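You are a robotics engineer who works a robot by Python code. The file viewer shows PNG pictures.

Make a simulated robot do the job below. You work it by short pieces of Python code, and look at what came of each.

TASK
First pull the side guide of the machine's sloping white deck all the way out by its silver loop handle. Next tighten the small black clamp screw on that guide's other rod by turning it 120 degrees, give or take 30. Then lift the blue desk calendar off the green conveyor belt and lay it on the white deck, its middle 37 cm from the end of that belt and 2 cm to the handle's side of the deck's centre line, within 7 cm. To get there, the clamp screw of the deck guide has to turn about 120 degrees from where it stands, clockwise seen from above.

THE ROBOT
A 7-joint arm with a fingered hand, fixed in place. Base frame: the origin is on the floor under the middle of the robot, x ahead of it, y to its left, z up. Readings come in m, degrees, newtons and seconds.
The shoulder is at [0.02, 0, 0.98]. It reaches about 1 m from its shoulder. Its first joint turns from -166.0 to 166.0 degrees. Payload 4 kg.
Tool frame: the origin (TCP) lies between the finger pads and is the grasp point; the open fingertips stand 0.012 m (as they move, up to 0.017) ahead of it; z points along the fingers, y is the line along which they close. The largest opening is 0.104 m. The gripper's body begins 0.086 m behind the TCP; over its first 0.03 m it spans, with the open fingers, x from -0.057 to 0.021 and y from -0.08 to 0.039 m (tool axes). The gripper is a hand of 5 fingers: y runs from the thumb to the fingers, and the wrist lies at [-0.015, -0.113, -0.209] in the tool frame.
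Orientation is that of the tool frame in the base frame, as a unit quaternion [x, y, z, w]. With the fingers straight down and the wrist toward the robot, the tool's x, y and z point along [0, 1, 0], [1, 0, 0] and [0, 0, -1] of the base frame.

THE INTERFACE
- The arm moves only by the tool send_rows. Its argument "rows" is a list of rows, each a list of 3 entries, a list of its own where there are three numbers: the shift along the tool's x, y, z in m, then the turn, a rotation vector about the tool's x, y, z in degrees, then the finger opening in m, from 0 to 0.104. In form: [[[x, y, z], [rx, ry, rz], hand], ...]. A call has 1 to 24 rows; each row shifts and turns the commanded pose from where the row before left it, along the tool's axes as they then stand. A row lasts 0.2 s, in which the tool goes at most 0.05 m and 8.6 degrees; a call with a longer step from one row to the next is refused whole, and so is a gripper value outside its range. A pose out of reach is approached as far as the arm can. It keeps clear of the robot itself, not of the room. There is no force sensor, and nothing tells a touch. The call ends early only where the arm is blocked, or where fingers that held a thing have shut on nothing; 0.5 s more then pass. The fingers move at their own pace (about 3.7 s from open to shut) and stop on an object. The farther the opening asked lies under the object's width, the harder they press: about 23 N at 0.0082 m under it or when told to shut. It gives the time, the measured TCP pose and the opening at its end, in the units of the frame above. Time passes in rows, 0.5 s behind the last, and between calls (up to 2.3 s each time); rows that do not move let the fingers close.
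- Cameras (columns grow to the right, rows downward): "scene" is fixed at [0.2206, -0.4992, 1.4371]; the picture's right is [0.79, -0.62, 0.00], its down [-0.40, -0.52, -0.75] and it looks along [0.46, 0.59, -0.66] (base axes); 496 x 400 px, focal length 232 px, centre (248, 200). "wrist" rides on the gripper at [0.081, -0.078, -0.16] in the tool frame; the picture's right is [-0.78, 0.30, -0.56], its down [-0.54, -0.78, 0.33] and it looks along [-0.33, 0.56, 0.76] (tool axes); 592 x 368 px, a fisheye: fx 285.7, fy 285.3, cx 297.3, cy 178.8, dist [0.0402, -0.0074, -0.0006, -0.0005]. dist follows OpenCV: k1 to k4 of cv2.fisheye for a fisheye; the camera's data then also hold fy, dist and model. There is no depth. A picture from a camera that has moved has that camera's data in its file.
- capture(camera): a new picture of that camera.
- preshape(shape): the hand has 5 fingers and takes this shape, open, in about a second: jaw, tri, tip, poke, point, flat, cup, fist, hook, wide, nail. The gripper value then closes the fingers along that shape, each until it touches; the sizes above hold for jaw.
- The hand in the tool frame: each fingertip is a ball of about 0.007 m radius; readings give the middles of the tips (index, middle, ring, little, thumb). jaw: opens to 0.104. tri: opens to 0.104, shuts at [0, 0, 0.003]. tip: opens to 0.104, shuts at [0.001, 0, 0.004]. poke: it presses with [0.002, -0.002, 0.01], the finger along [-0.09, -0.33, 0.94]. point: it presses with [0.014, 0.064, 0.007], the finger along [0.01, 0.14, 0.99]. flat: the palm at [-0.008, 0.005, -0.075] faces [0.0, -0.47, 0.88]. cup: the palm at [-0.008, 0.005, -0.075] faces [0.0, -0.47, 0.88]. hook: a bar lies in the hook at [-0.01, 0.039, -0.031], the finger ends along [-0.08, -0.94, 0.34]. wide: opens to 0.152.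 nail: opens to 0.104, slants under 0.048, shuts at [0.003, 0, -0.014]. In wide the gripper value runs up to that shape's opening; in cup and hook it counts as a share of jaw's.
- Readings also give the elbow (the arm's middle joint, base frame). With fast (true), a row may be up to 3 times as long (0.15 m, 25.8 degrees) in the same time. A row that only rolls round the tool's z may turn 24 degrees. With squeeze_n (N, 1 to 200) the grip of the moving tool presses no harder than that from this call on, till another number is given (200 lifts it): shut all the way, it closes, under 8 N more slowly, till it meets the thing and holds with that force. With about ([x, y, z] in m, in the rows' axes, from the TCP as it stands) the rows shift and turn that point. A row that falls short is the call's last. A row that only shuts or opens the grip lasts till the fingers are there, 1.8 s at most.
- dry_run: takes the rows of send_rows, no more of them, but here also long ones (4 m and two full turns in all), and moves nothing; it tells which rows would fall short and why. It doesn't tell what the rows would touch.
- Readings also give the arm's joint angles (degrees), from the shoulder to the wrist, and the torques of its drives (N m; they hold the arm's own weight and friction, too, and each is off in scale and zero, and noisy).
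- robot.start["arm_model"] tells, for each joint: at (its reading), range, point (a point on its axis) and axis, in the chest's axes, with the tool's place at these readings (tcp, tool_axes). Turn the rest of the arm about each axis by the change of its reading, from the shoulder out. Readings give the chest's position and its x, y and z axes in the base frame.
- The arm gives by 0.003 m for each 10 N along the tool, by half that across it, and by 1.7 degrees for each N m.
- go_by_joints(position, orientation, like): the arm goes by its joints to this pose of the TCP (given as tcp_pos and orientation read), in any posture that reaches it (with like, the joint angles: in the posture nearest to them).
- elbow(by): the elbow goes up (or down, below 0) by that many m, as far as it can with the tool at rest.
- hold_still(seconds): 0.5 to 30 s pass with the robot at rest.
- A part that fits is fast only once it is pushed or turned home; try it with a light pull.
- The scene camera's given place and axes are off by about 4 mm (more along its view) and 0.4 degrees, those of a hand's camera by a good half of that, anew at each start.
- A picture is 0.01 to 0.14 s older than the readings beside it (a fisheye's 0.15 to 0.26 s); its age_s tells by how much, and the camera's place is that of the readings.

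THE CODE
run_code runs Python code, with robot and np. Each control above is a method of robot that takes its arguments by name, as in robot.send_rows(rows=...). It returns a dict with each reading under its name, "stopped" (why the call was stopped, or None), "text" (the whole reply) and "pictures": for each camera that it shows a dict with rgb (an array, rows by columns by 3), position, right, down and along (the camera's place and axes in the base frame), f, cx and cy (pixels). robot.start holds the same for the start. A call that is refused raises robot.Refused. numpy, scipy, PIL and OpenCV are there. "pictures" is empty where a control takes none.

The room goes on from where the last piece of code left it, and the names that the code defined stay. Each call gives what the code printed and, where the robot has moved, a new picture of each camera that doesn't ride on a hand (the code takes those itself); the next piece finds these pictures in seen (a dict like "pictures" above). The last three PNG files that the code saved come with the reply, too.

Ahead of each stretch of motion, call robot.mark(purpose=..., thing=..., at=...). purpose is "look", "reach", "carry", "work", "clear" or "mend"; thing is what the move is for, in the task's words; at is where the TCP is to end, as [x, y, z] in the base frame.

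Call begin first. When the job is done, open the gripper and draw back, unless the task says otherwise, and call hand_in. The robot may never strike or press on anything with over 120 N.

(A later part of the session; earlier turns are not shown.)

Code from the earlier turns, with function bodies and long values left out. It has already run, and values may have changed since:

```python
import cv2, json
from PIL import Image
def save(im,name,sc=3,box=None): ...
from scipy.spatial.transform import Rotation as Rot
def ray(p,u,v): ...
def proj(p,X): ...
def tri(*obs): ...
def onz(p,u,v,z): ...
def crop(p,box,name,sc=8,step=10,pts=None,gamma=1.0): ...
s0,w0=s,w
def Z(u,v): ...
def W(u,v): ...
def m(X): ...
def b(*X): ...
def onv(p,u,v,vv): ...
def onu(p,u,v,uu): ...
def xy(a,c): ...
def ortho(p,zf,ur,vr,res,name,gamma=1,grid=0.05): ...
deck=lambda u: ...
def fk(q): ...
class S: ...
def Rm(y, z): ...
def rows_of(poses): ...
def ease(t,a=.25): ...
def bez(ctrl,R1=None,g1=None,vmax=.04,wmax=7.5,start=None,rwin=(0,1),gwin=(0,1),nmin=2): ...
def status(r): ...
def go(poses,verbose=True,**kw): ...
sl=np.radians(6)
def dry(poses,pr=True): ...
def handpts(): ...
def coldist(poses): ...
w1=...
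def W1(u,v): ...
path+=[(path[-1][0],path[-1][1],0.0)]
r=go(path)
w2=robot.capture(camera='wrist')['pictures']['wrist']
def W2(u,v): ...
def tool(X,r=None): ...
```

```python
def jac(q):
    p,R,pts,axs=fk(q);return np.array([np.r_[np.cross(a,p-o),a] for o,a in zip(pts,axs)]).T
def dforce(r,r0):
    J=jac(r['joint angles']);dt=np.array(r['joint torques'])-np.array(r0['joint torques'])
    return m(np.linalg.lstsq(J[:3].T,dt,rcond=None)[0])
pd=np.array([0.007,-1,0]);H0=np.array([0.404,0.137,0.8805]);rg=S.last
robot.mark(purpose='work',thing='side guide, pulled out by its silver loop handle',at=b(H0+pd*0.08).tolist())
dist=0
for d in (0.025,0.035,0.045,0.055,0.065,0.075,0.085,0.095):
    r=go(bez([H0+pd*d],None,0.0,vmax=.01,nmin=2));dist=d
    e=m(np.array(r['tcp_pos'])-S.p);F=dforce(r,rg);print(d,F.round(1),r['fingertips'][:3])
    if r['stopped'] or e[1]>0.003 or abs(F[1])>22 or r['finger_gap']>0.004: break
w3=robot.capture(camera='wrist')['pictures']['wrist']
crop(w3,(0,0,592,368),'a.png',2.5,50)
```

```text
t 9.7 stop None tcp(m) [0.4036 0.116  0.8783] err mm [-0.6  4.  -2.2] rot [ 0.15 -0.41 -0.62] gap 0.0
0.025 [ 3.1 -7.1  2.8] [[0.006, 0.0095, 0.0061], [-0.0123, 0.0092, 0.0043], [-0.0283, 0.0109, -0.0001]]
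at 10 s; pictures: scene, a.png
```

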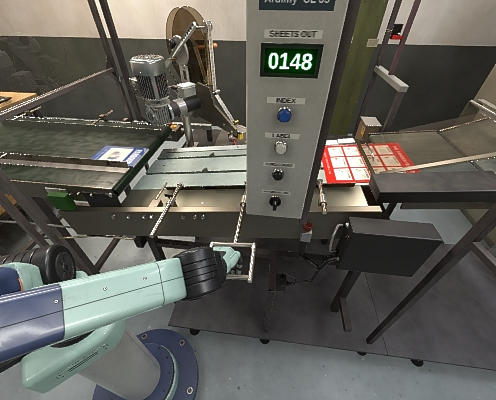

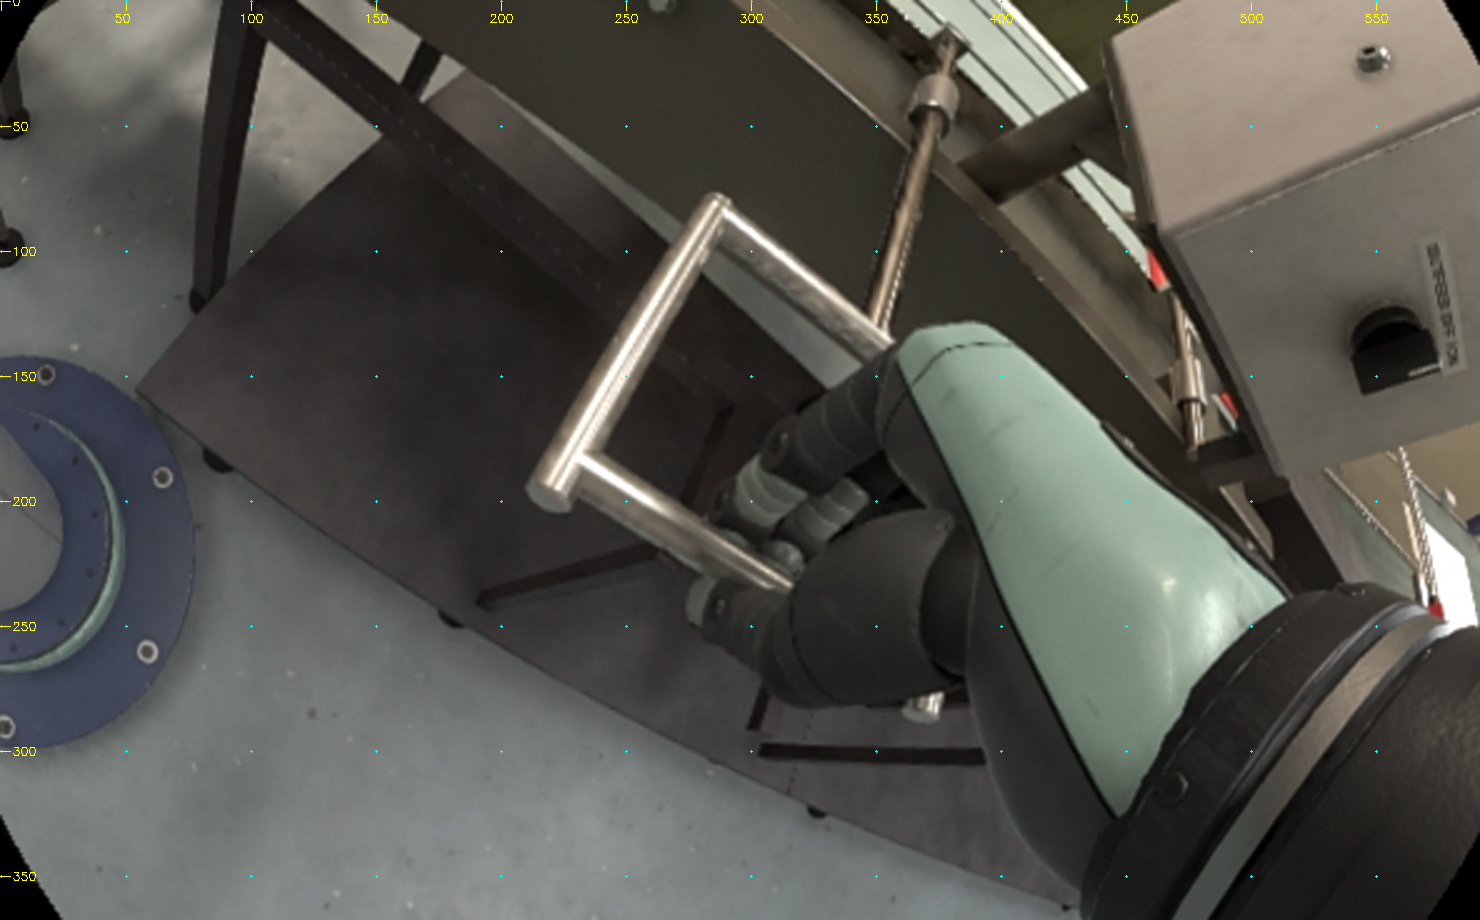

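```python
for d in (0.037,0.049,0.061,0.073,0.085,0.097,0.109):
    r=go(bez([H0+pd*d],None,0.0,vmax=.01,nmin=2));dist=d
    e=m(np.array(r['tcp_pos'])-S.p);F=dforce(r,rg);print(d,F.round(1),r['fingertips'][:3],r['fingertips'][4])
    if r['stopped'] or e[1]>0.007 or abs(F[1])>20 or r['finger_gap']>0.003 or r['fingertips'][1][1]>0.013: break
w3=robot.capture(camera='wrist')['pictures']['wrist'];s3=robot.capture(camera='scene')['pictures']['scene']
crop(w3,(0,0,592,368),'a.png',2.5,50);crop(s3,(130,160,350,320),'b.png',6,10)
```

```text
t 10.7 stop None tcp(m) [0.4043 0.1043 0.8792] err mm [-0.   4.3 -1.3] rot [ 0.14 -0.41 -0.73] gap 0.0
0.037 [ 2.8 -7.1  3.5] [[0.006, 0.0095, 0.0061], [-0.0111, 0.0077, 0.0043], [-0.0283, 0.0109, -0.0001]] [-0.0003, -0.005, 0.0018]
t 11.5 stop None tcp(m) [0.4034 0.0927 0.8793] err mm [-0.9  4.7 -1.2] rot [ 0.29 -0.35 -0.74] gap 0.0
0.049 [ 3.2 -7.1  4.8] [[0.006, 0.0095, 0.0061], [-0.0111, 0.0077, 0.0043], [-0.0283, 0.0109, -0.0001]] [-0.0003, -0.005, 0.0018]
t 12.5 stop None tcp(m) [0.4038 0.0806 0.8788] err mm [-0.7  4.6 -1.7] rot [ 0.28 -0.35 -0.89] gap 0.0
0.061 [ 3.9 -7.5  3.6] [[0.006, 0.0095, 0.0061], [-0.0111, 0.0077, 0.0043], [-0.0283, 0.0109, -0.0001]] [-0.0003, -0.0049, 0.0019]
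t 13.3 stop None tcp(m) [0.4048 0.0757 0.8783] err mm [ 0.3 11.7 -2.2] rot [-0.08 -0.32 -0.87] gap 0.0
0.073 [  2.1 -18.3   3.4] [[0.0096, 0.0119, 0.0057], [-0.011, 0.0096, 0.0056], [-0.0267, 0.0128, 0.0017]] [0.0013, -0.0028, 0.0027]
at 13 s; pictures: scene, a.png, b.png
```

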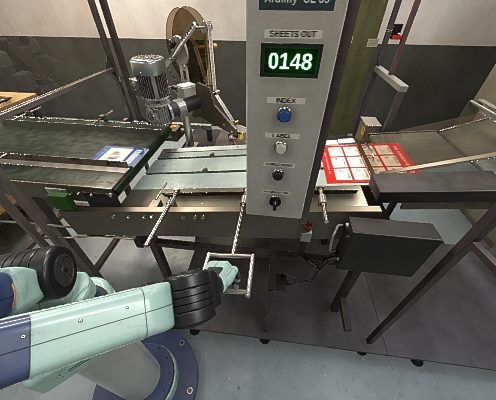

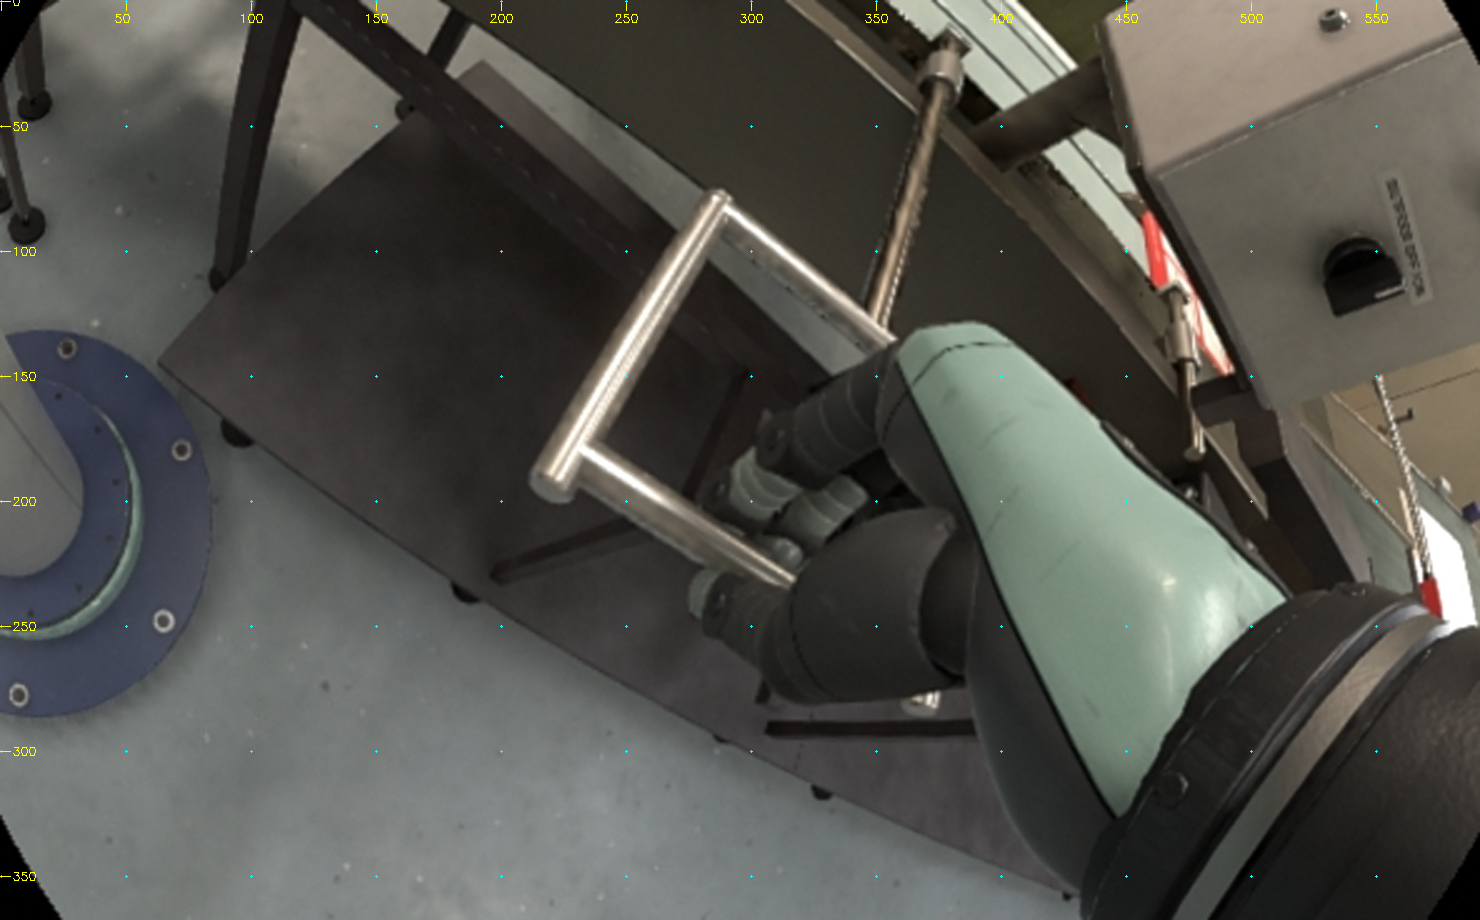

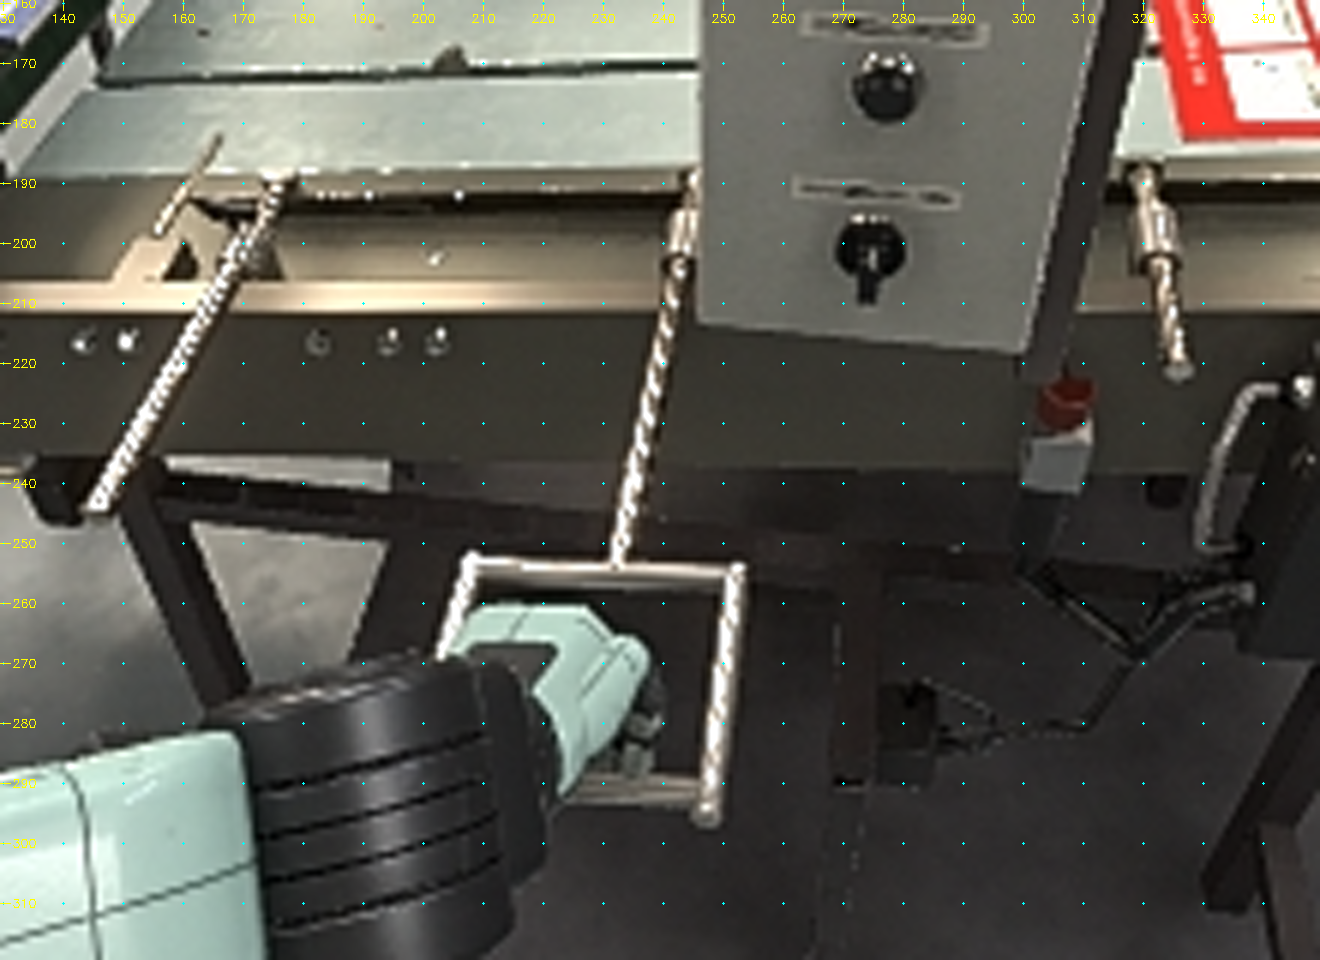

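```python
def shift(pa,pb,box):
    A=cv2.cvtColor(pa['rgb'],cv2.COLOR_RGB2GRAY)[box[1]:box[3],box[0]:box[2]].astype(np.float32);B=cv2.cvtColor(pb['rgb'],cv2.COLOR_RGB2GRAY)[box[1]:box[3],box[0]:box[2]].astype(np.float32)
    M=np.eye(2,3,dtype=np.float32);c,M=cv2.findTransformECC(A,B,M,cv2.MOTION_TRANSLATION,(3,100,1e-6),None,3);return M[:,2],c
print(m(onz(s0,254.3,238.5,.893)),m(onz(s3,252.3,255,.893)),m(onz(s0,250.3,274,.893)),m(onz(s3,247.3,295.5,.893)))
r=go(bez([H0+pd*0.079],None,0.0,vmax=.01,nmin=2));print(dforce(r,rg).round(1),r['fingertips'])
s4=robot.capture(camera='scene')['pictures']['scene']
print(shift(s3,s4,(240,246,262,266)),shift(s3,s4,(240,285,256,302)))
crop(s4,(130,160,350,320),'b.png',6,10)
```

```text
[0.473  0.2502 0.893 ] [0.4734 0.1907 0.893 ] [0.4747 0.1311 0.893 ] [0.4741 0.0725 0.893 ]
t 14.1 stop None tcp(m) [0.405  0.0712 0.8793] err mm [ 0.4 13.2 -1.2] rot [-0.12 -0.43 -0.86] gap 0.0
[ -1.2 -27.7   6.1] [[0.0108, 0.0139, 0.006], [-0.0118, 0.0116, 0.0047], [-0.0279, 0.0161, 0.0016], [-0.0426, 0.014, -0.0111], [0.0009, -0.0007, 0.0014]]
(array([ 0.0103, -0.0033], dtype=float32), 0.9998653464047945) (array([-0.0008, -0.011 ], dtype=float32), 0.9997248127354144)
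at 14 s; pictures: scene, b.png
```

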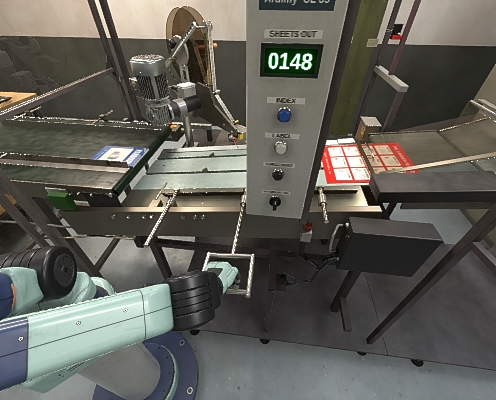

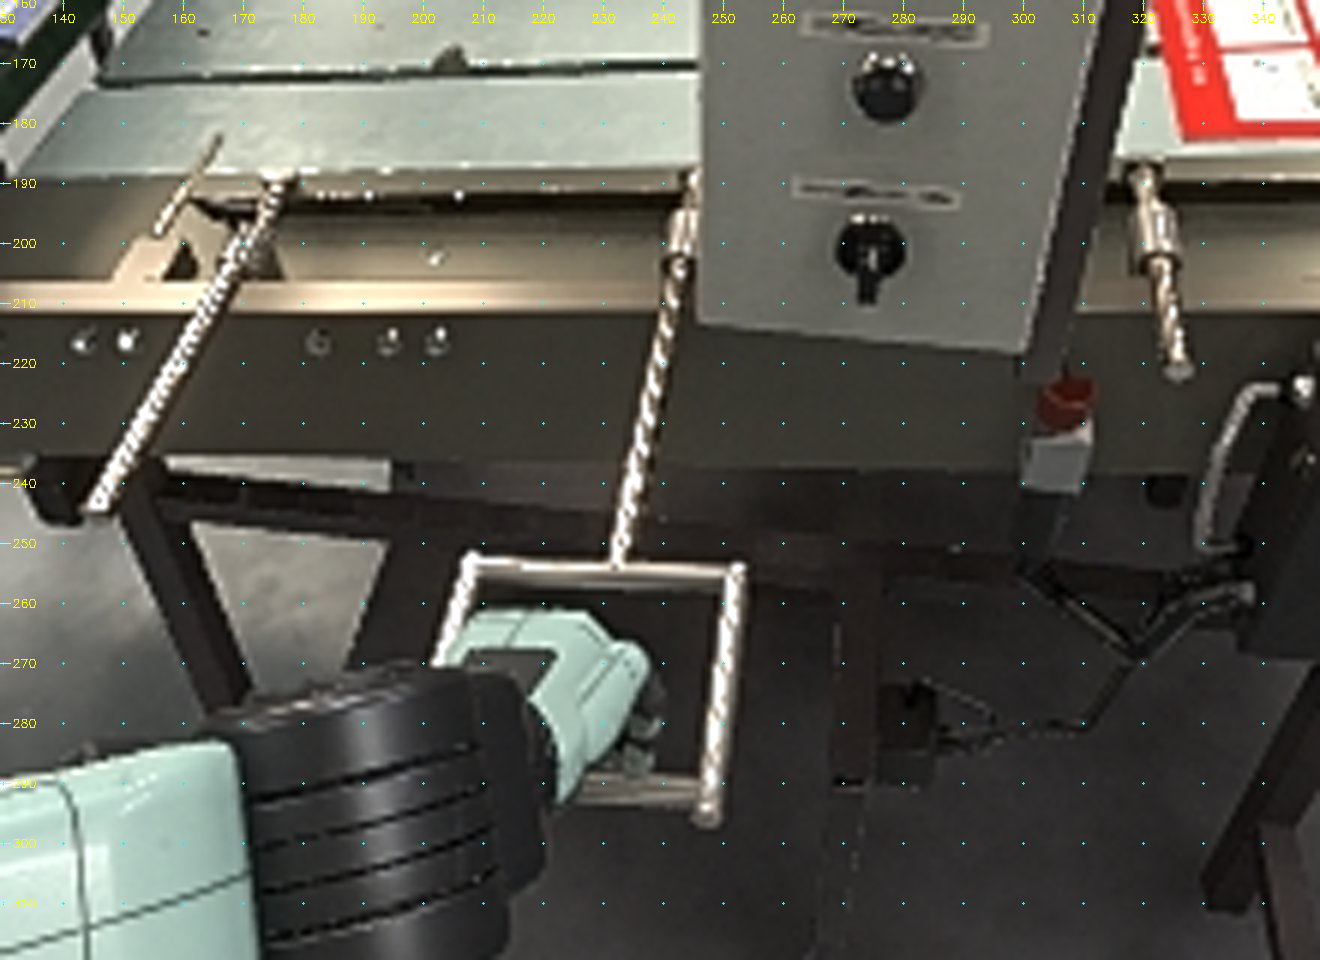

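```python
def spin(p,R,g,axis_pt,axis,angs):
    return [(axis_pt+Rot.from_rotvec(axis*np.radians(a)).apply(p-axis_pt),Rot.from_rotvec(axis*np.radians(a))*R,g) for a in angs]
def yawR(deg,tilt=sl):
    a=np.radians(deg);return Rm([np.cos(a),np.sin(a),0],[np.sin(tilt),0,-np.cos(tilt)])
SC=np.array([.135,.4215,.887])
for yaw in (90,):
    Rs=yawR(yaw)
    for ctrl in ([(0.40,0.075,0.99),(0.27,0.33,1.0),SC+(-.005,0,.05)],):
        path=bez(ctrl,Rs,0.035,vmax=.08)
        ps=path+[(b(SC),Rs,0.0)]+spin(b(SC),Rs,0,b(SC),Rs.apply([0,0,1]),np.arange(15,151,15))
        print(len(path),len(ps),coldist(ps));dry(ps)
# other way round
path=bez([(0.40,0.075,0.99),(0.27,0.33,1.0),SC+(-.005,0,.05)],yawR(269),0.035,vmax=.08,wmax=22)
Rs=yawR(269);ps=path+[(b(SC),Rs,0.0)]+spin(b(SC),Rs,0,b(SC),Rs.apply([0,0,1]),np.arange(15,151,15))
print(len(path),len(ps),coldist(ps));dry(ps)
```

```text
9 20 0.036
every row is in reach
11 22 0.0
would fall short: row 10, 11, 12, 13, 14 (row 10: joint 1, 6 at its end (1 is at the shoulder); short by 0.024 m and 8.0 degrees; another posture of the arm reaches the last pose)
at 14 s; pictures: scene
```

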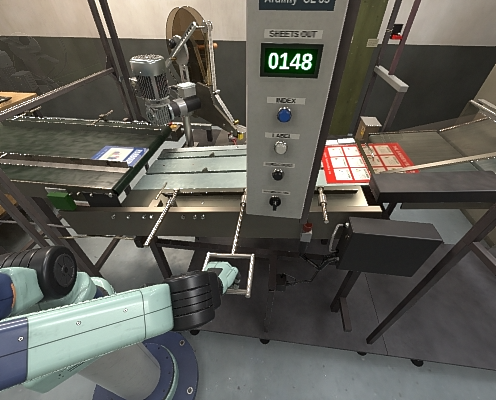

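```python
robot.mark(purpose='clear',thing='silver loop handle of the side guide',at=b(H0+pd*0.062).tolist())
p1=b(H0+pd*0.062)
r=go([(b(H0+pd*0.068),S.R,0.0),(p1,S.R,0.012),(p1,S.R,0.035)])
Rs=yawR(90.4)
pre=SC+(-.006,-0.002,.05)
path=bez([(0.398,0.075,0.98),(0.39,0.075,1.0),(0.22,0.33,1.0),pre],Rs,0.035)
print([m(p[0]).round(3).tolist() for p in path[:5]],coldist(path))
r=dry(path)
if 'every row' in r['text'] and S.last['finger_gap']>0.028:
    robot.mark(purpose='reach',thing='small black clamp screw',at=b(SC).tolist())
    r=go(path);print(r['text'])
    w5=robot.capture(camera='wrist')['pictures']['wrist'];s5=robot.capture(camera='scene')['pictures']['scene']
    print(shift(s4,s5,(240,246,262,266)))
    crop(w5,(0,0,592,368),'a.png',2.5,50,pts=[b(SC)]);crop(w5,(220,180,340,300),'b.png',9,10,pts=[b(SC)],gamma=.7)
```

```text
t 15.6 stop None tcp(m) [0.4041 0.077  0.8822] err mm [-0.3  2.   1.7] rot [ 0.1 -0.   0.1] gap 0.0349
[[0.404, 0.075, 0.885], [0.403, 0.075, 0.897], [0.401, 0.076, 0.918], [0.393, 0.083, 0.946], [0.375, 0.105, 0.968]] 0.046
every row is in reach
t 19.6 stop None tcp(m) [0.1293 0.4196 0.9392] err mm [0.3 0.1 2.2] rot [ 0.1 -0.   0.1] gap 0.0344
t: 19.6
tcp_pos: [0.3881, 0.2053, 0.9392]
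orientation: [0.38, 0.924, -0.021, 0.048]
finger_gap: 0.0344
shape: jaw
fingertips: [[0.006, 0.024, 0.0039], [-0.0112, 0.0245, 0.0049], [-0.0277, 0.0262, 0.0011], [-0.0411, 0.0271, -0.0129], [0.0005, -0.0253, 0.0034]]
joint angles: [-70.1, -0.8, -45.3, 124.4, 20.4, 20.8, -39.5]
joint torques: [-0.72, -3.86, -0.65, -6.57, 0.18, -0.54, -0.11]
elbow: [0.0192, -0.0058, 1.3591]
joints allow a turn about the tool's z of: [0.0, 0.0]
chest position: [0.0, 0.0, 0.9797]
chest axes: [[1.0, 0.0, 0.0], [0.0, 1.0, 0.0], [0.0, 0.0, 1.0]]
(array([-0.0105,  0.0973], dtype=float32), 0.9978065585382625)
at 20 s; pictures: scene, a.png, b.png
```

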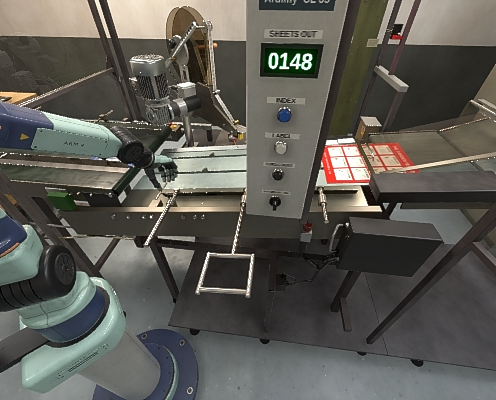

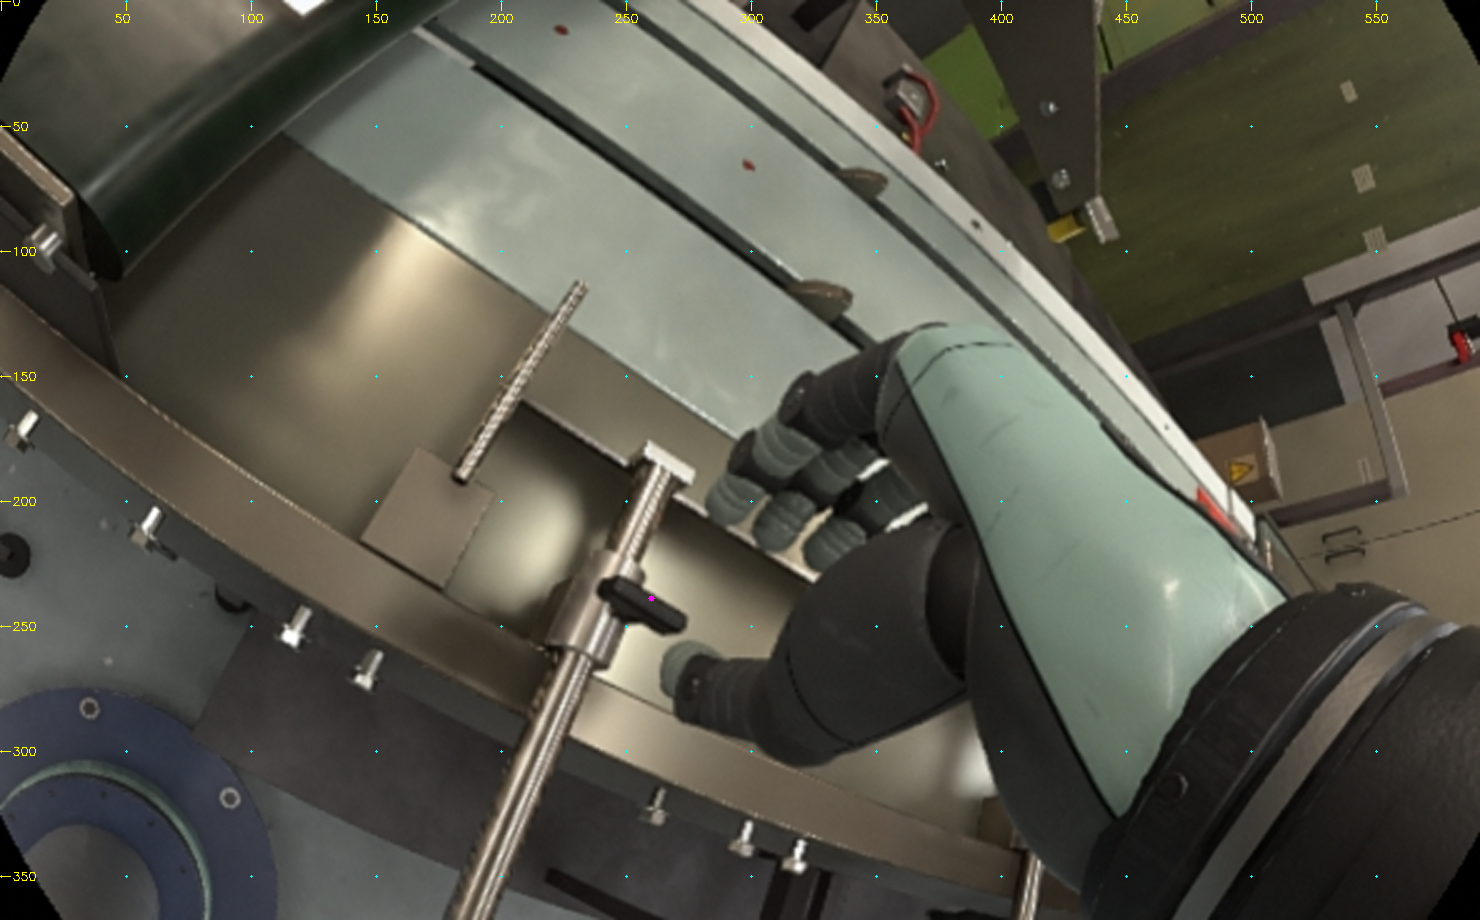

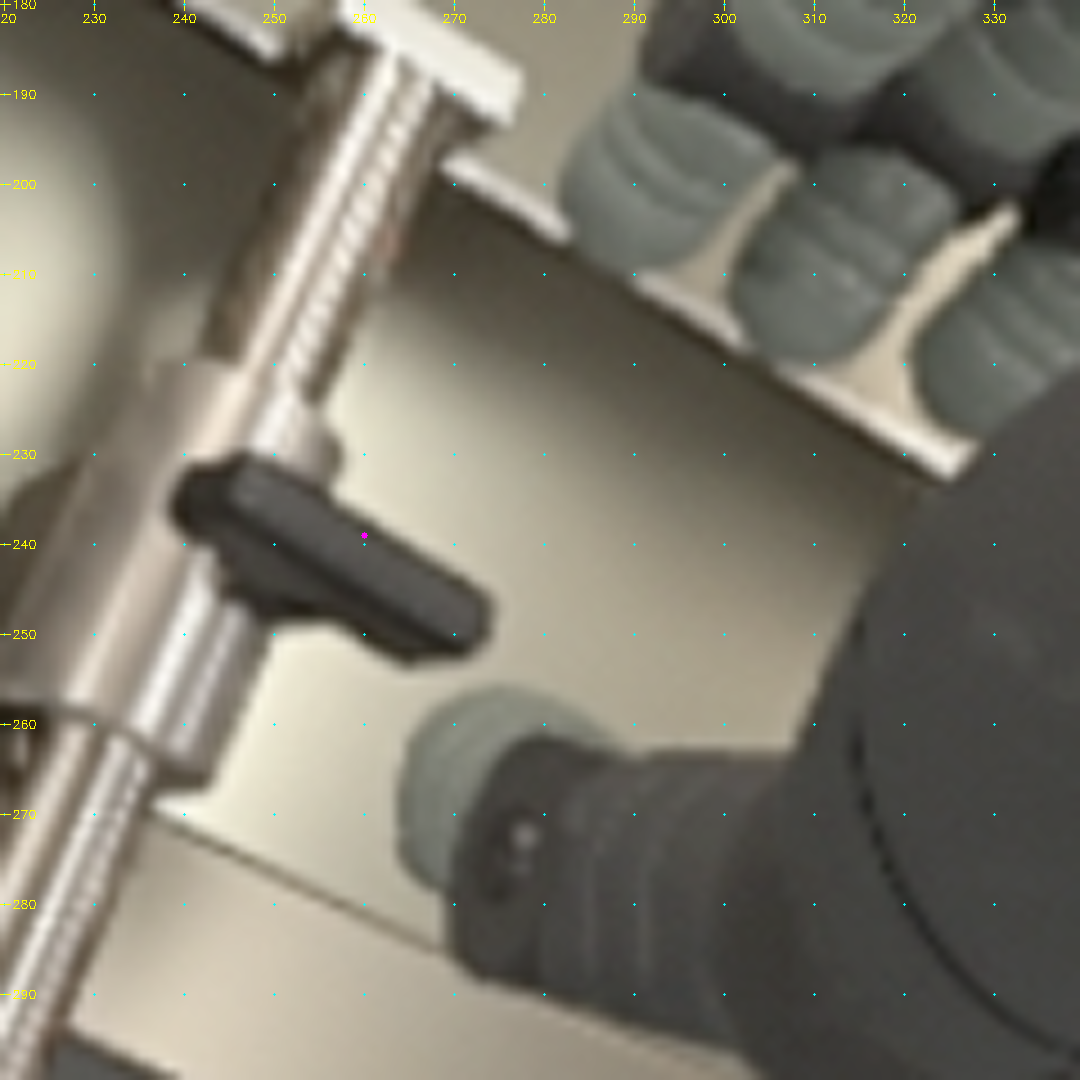

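```python
def W5(u,v): return (w5,u/2.5-.5,v/2.5-.5)
F={'red1':[Z(587,317),W(254,307),W5(561,30)],'red2':[Z(793,311),W(435,277),W5(748,165)],'white':[Z(857,581),W(676,557),W1(610,16)],
'b1':[Z(232,680),W(312,810),W5(19,438)],'b2':[Z(338,681),W(400,786),W5(143,539)],'b3':[Z(447,680),W(485,755),W5(292,636)],'b4':[Z(499,680),W(524,742),W5(365,679)],
'b5':[Z(720,681),W(673,683),W5(655,815),W1(476,18)],'b6':[Z(804,681),W(720,663),W5(742,847),W1(545,65)],'b7':[Z(858,681),W(750,650),W5(794,864),W1(593,97)],
'rail':[(s0,236.7,146.8),W(603,132),W5(976,224)],'pin':[(s0,166,182.5),W(441,499),W5(581,286)],
'nl':[(s0,204.3,268.7),(w0,366,336.5),(w1,205.5,215),W2(556,467)],'bs':[Z(210,522),W(286,768),W5(40,248)],
'wingL':[(w0,233.5,254.2),(w5,245.8,232.5),(s0,164.5,193.3)],'wingR':[(w0,248,250.5),(w5,273.5,248.5),(s0,172,193.3)]}
def sheet(F,name,h=9,sc=9,marks=None):
    rows=[]
    for n,obs in F.items():
        row=[]
        for p,u,v in obs:
            M=np.array([[sc,0,(h-u)*sc],[0,sc,(h-v)*sc]],float)
            im=cv2.warpAffine(p['rgb'],M,(2*h*sc,2*h*sc),flags=cv2.INTER_CUBIC);im=(255*(im/255.)**.75).astype(np.uint8)
            cv2.circle(im,(h*sc,h*sc),2,(255,0,255),-1);cv2.putText(im,n,(2,12),0,.4,(255,255,0),1);row.append(im)
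        while len(row)<4: row.append(row[0]*0)
        rows.append(np.hstack(row))
    if len(rows)%2: rows.append(rows[0]*0)
    k=len(rows)//2
    Image.fromarray(np.hstack([np.vstack(rows[:k]),np.vstack(rows[k:])])).save(name)
sheet(F,'a.png')
r5=S.last
tips=np.array(r5['tcp_pos'])+Rot.from_quat(r5['orientation']).apply(r5['fingertips'])
crop(w5,(220,170,360,300),'b.png',8,10,pts=tips,gamma=.7)
for n,o in F.items():
    X,e=tri(*o);print(n,m(X),e)
```

```text
red1 [-0.0397  0.7432  0.7958] [0.0042, 0.0008, 0.0035]
red2 [0.1153 0.7465 0.8114] [0.0036, 0.0012, 0.0027]
white [0.2471 0.4574 0.827 ] [0.0024, 0.0018, 0.003]
b1 [-0.0827  0.3626  0.8039] [0.001, 0.0016, 0.0023]
b2 [-0.0181  0.3611  0.8126] [0.0014, 0.0009, 0.0016]
b3 [0.0458 0.362  0.8202] [0.0013, 0.0009, 0.0019]
b4 [0.0757 0.3617 0.8239] [0.0017, 0.0005, 0.0019]
b5 [0.2013 0.3624 0.835 ] [0.0034, 0.0007, 0.0019, 0.0028]
b6 [0.2464 0.3628 0.8395] [0.0036, 0.0005, 0.002, 0.0028]
b7 [0.276  0.3629 0.8434] [0.0036, 0.0007, 0.002, 0.003]
rail [0.3146 0.8962 0.8406] [0.0018, 0.001, 0.0022]
pin [0.0664 0.5449 0.8437] [0.0019, 0.0004, 0.0023]
nl [0.3486 0.1382 0.877 ] [0.0031, 0.0014, 0.0023, 0.0022]
bs [-0.0858  0.4008  0.8833] [0.0018, 0.0014, 0.0025]
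wingL [0.1211 0.4211 0.8906] [0.0006, 0.003, 0.0024]
wingR [0.1491 0.4206 0.8927] [0.0013, 0.0026, 0.0039]
at 20 s; pictures: a.png, b.png
```

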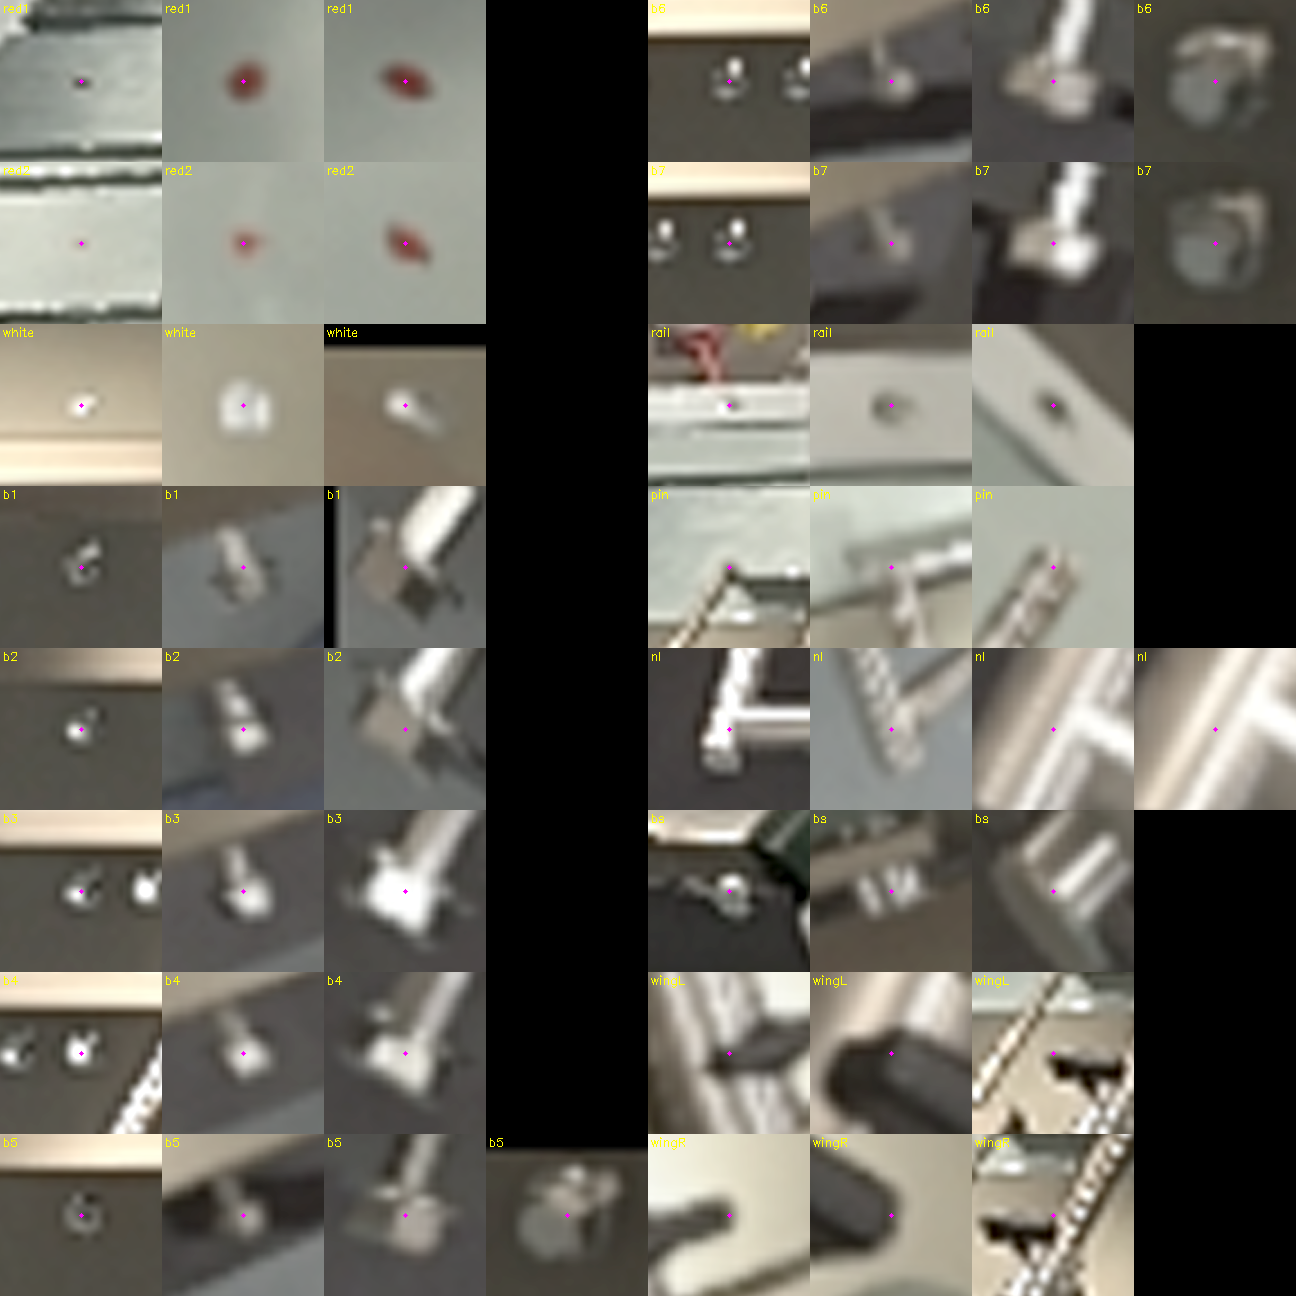

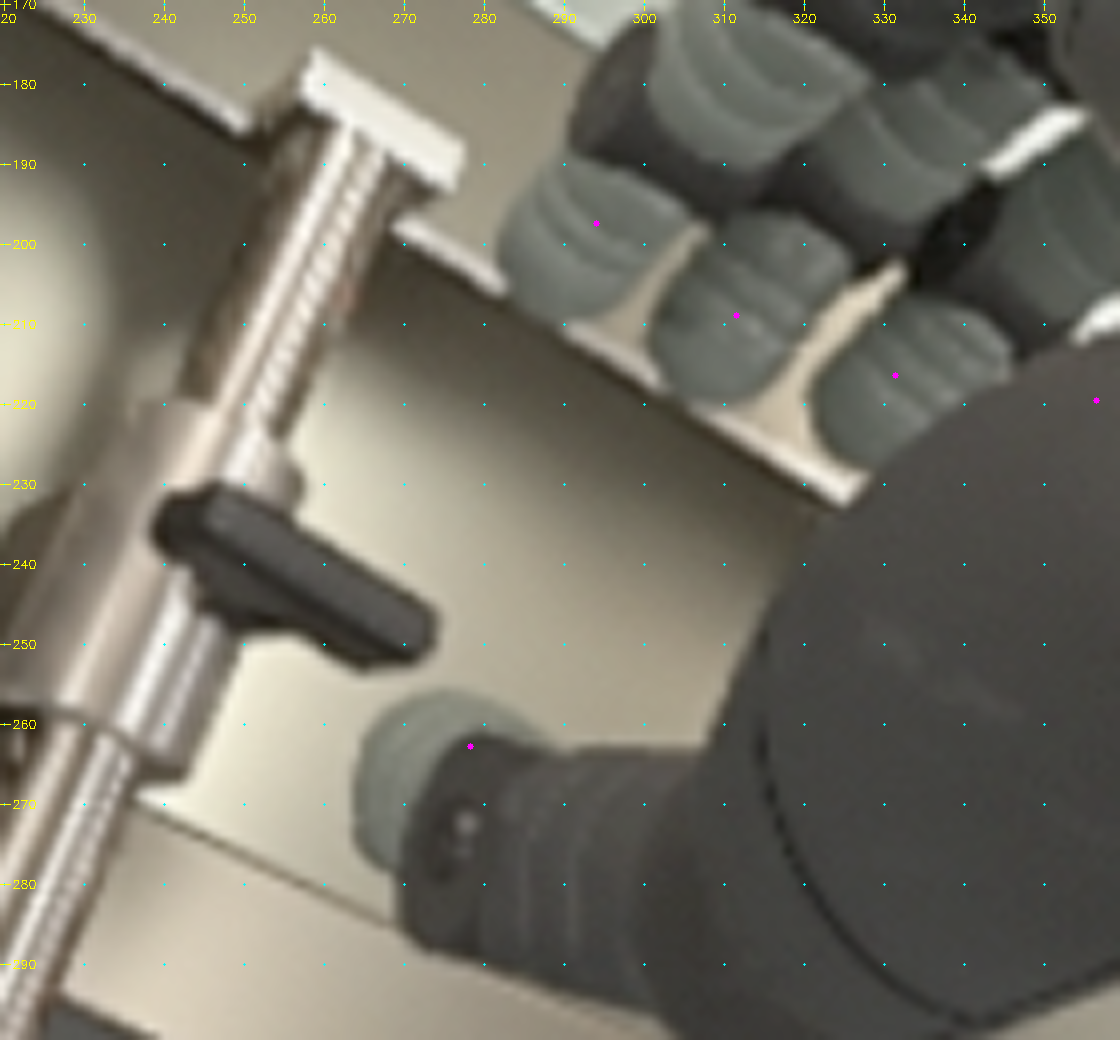

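```python
from scipy.optimize import least_squares
def corr(p,x=None):
    x=CAL if x is None else x
    c=x[:6] if p.get('model')=='fisheye' else x[6:12]
    A=np.stack([p['right'],p['down'],p['along']],1);A2=A@Rot.from_rotvec(c[3:]).as_matrix()
    q=dict(p);q['position']=p['position']+A@c[:3];q['right'],q['down'],q['along']=A2.T;return q
F['wingL']=[(w0,233.5,254.2),(w5,245.8,232.5),(s0,164.3,193.8)];F['wingR']=[(w0,248,250.5),(w5,273.5,248.5)]
names=list(F);tipobs=np.array([(291.5,200),(309.8,211),(330,219.5),(275.5,267.5)]);tips5=tips[[0,1,2,4]]
def res(x):
    o=[x[:3]/.0025,x[3:6]/np.radians(.25),x[6:9]/np.array([.004,.004,.007]),x[9:12]/np.radians(.4)]
    for i,n in enumerate(names):
        X=x[12+3*i:15+3*i]
        for p,u,v in F[n]: o.append((proj(corr(p,x),X)[0]-(u,v))/(.7 if p.get('model') else .4))
    o.append(((proj(corr(w5,x),tips5)-tipobs)/1.5).ravel())
    return np.concatenate(o)
x0=np.r_[np.zeros(12),np.concatenate([tri(*F[n])[0] for n in names])]
sol=least_squares(res,x0,x_scale=.001,loss='soft_l1');CAL=sol.x[:12]
print(CAL[:3],np.degrees(CAL[3:6]),CAL[6:9],np.degrees(CAL[9:]),np.sqrt(np.mean(sol.fun**2)))
PT={n:m(sol.x[12+3*i:15+3*i]) for i,n in enumerate(names)}
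for n in names: print(n,PT[n])
B=np.array([PT['b%d'%i] for i in range(1,8)]);print(np.degrees(np.arctan(np.polyfit(B[:,0],B[:,1],1)[0])),np.degrees(np.arctan(np.polyfit(B[:,0],B[:,2],1)[0])))
c5=corr(w5)
def tric(*obs): 
    X,e=tri(*[(corr(p),u,v) for p,u,v in obs]);return m(X),e
top=(PT['wingL']+PT['wingR'])/2;print(top)
ortho(c5,lambda u:top[2]+.11*(u-top[0]),(.10,.17),(.39,.45),.0001,'a.png',.6,.01)
ortho(corr(w0),lambda u:top[2]+.11*(u-top[0]),(.10,.17),(.39,.45),.0001,'b.png',.6,.01)
print(m(onv(c5,239.5,238,top[1]-.003)),m(onv(c5,245,235,top[1]-.003)),m(onv(c5,264.5,253.5,top[1]-.003)),m(onv(c5,272,251.5,top[1]-.003)))
```

```text
[ 0.0031 -0.0019  0.0016] [-0.1594 -0.4859 -0.1066] [ 0.0064 -0.0017 -0.0035] [-0.3732 -0.1956 -0.1152] 0.5380718805953677
red1 [-0.0415  0.7469  0.7886]
red2 [0.1149 0.7494 0.8054]
white [0.2476 0.458  0.823 ]
b1 [-0.0849  0.3621  0.7974]
b2 [-0.0191  0.3611  0.806 ]
b3 [0.0461 0.362  0.8139]
b4 [0.0764 0.3619 0.8178]
b5 [0.2026 0.3631 0.8321]
b6 [0.2478 0.3635 0.8366]
b7 [0.2777 0.3639 0.8403]
rail [0.3155 0.9005 0.8337]
pin [0.0666 0.5469 0.839 ]
nl [0.3504 0.1399 0.8733]
bs [-0.0874  0.4015  0.8786]
wingL [0.1224 0.4222 0.8854]
wingR [0.1477 0.4203 0.893 ]
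0.37363016231489926 6.662846293849853
[0.1351 0.4213 0.8892]
[0.1228 0.4183 0.877 ] [0.1206 0.4183 0.8902] [0.1507 0.4183 0.8763] [0.1489 0.4183 0.8904]
at 20 s; pictures: a.png, b.png
```

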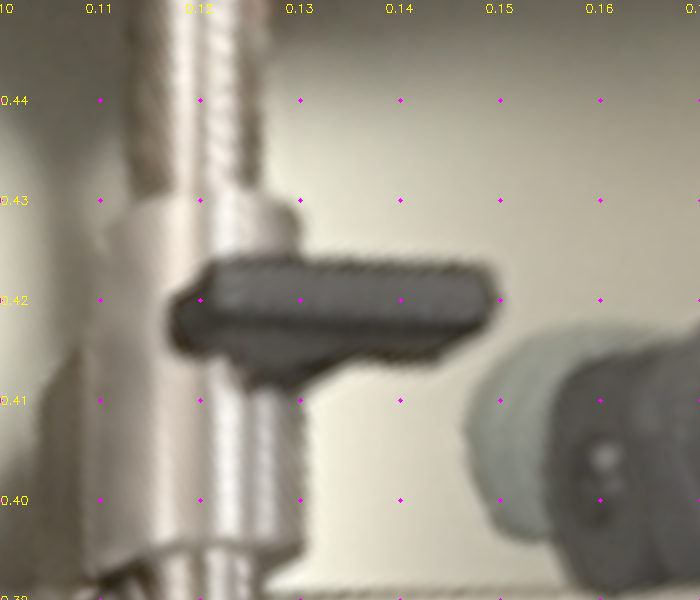

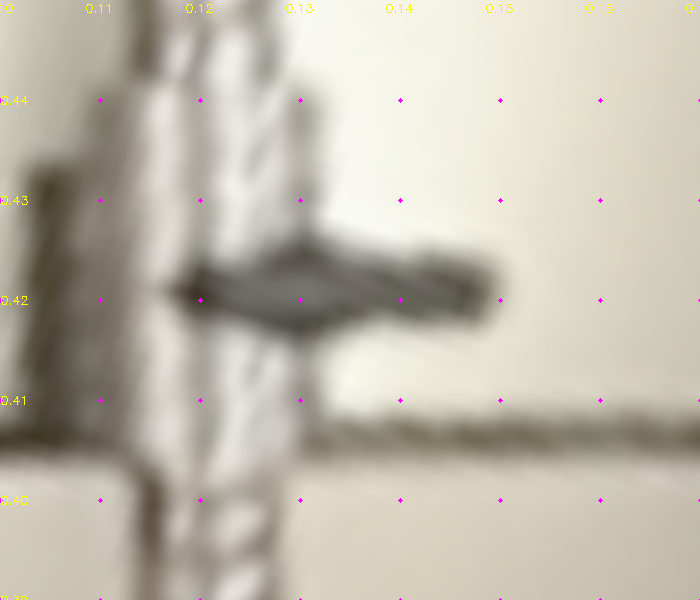

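```python
sl=np.radians(6.5)
def resync():
    S.p=np.array(S.last['tcp_pos'])
resync()
Rs=yawR(90.2,sl);AX=Rs.apply([0,0,1]);WC=b(0.1358,0.421,0.883)
Pg=WC-Rs.apply([-0.003,0,0.0035]);print(m(Pg))
down=bez([m(Pg)],Rs,0.022,vmax=.015)
turn=spin(Pg,Rs,0.0,WC,AX,122*ease(np.arange(1,19)/18,.2))
print(len(down),np.abs(np.array([r_[1] for r_ in rows_of(down+turn)])).max(0));dry(down+turn)
cs=corr(s5)
for a in [(112,70),(135,118),(86,0)]: print(m(onv(cs,*a,1.0)))
for a in [(0,170),(50,225),(100,280)]: print(m(onv(cs,*a,0.33)))
for a in [(0,118),(50,97),(112,70)]: print(m(onu(cs,*a,-0.29)))
crop(s4,(0,0,200,300),'a.png',4.5,20,gamma=.7)
```

```text
[0.1324 0.421  0.8861]
5 [0.0007 0.1333 8.4722]
every row is in reach
[-0.3184  1.      1.1608]
[-0.2798  1.      0.9199]
[-0.3262  1.      1.4245]
[-0.371  0.33   1.011]
[-0.3548  0.33    0.7474]
[-0.3291  0.33    0.3285]
[-0.29    0.3744  1.1705]
[-0.29    0.5664  1.1693]
[-0.29    0.9592  1.1703]
at 20 s; pictures: scene, a.png
```

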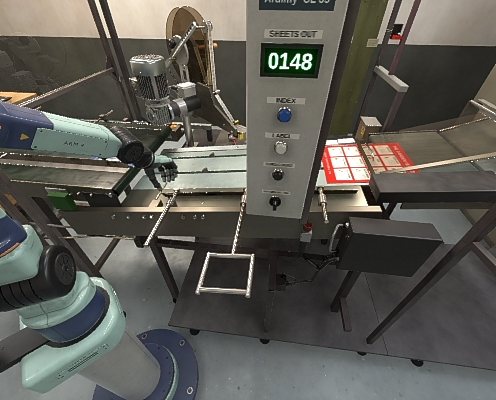

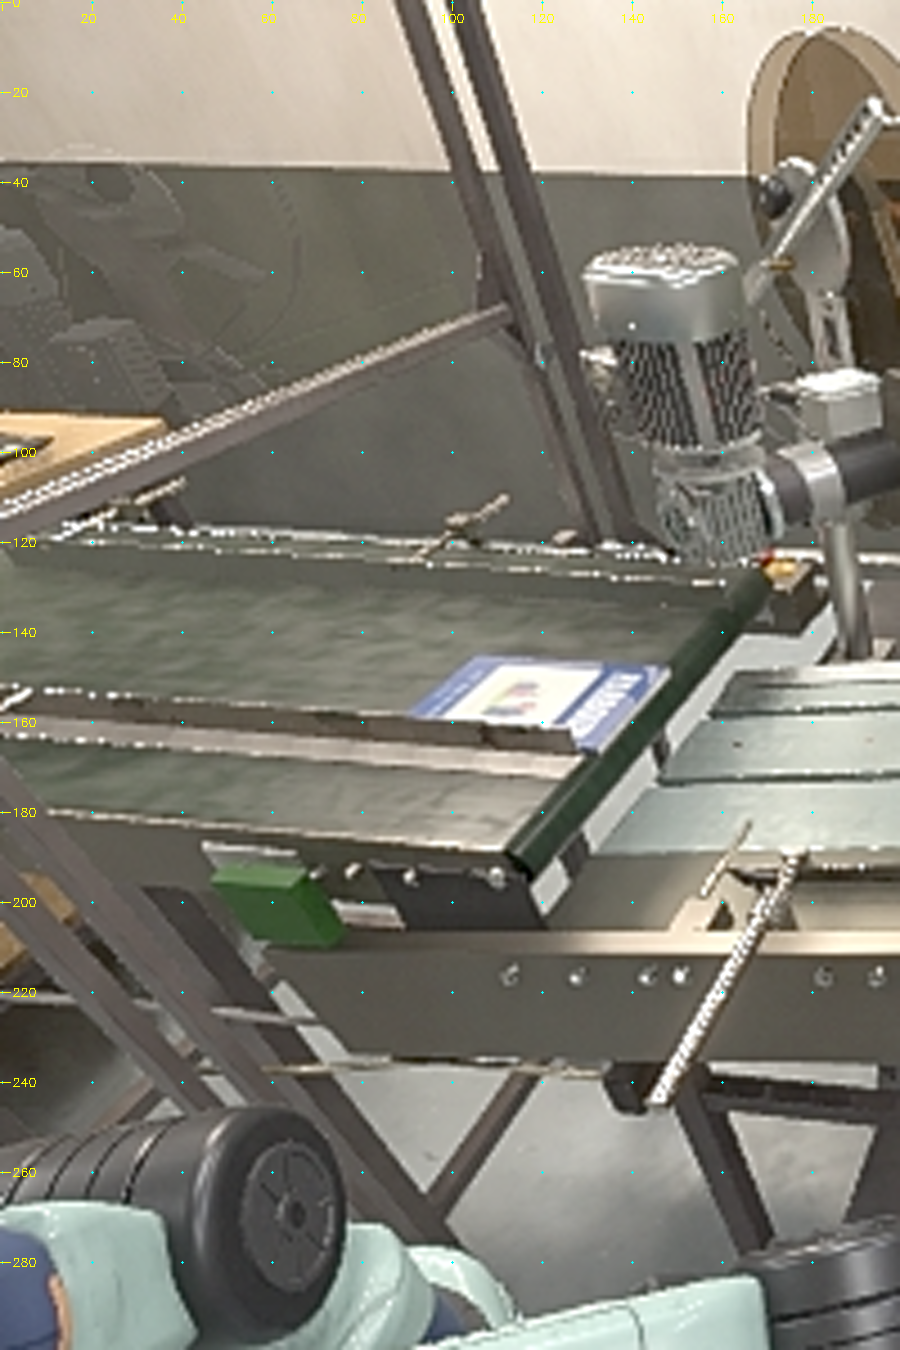

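```python
robot.mark(purpose='reach',thing='small black clamp screw',at=Pg.tolist())
r=go(down+[(Pg,Rs,0.0)]);print(r['text']);rs0=r
w6=corr(robot.capture(camera='wrist')['pictures']['wrist'])
crop(w6,(220,160,360,300),'a.png',8,10,pts=[WC],gamma=.6)
```

```text
t 22.8 stop None tcp(m) [0.1341 0.4209 0.8828] err mm [ 1.7 -0.  -3.3] rot [ 0.03  0.03 -0.05] gap 0.005
t: 22.8
tcp_pos: [0.3925, 0.2028, 0.8828]
orientation: [0.38, 0.923, -0.022, 0.052]
finger_gap: 0.005
shape: jaw
fingertips: [[0.0049, 0.0068, 0.0029], [-0.0111, 0.0074, 0.0042], [-0.0278, 0.0038, -0.0002], [-0.0422, 0.006, -0.0128], [0.0012, -0.0094, 0.0014]]
joint angles: [-60.7, 7.8, -38.5, 128.0, 55.3, 15.3, -73.5]
joint torques: [-0.17, -6.48, -1.29, -6.84, 0.32, -0.55, -0.1]
elbow: [0.0446, 0.0448, 1.358]
joints allow a turn about the tool's z of: [0.0, -210.0]
chest position: [-0.0001, 0.0, 0.9797]
chest axes: [[1.0, 0.0, 0.0001], [0.0, 1.0, 0.0], [-0.0001, 0.0, 1.0]]
at 23 s; pictures: scene, a.png
```

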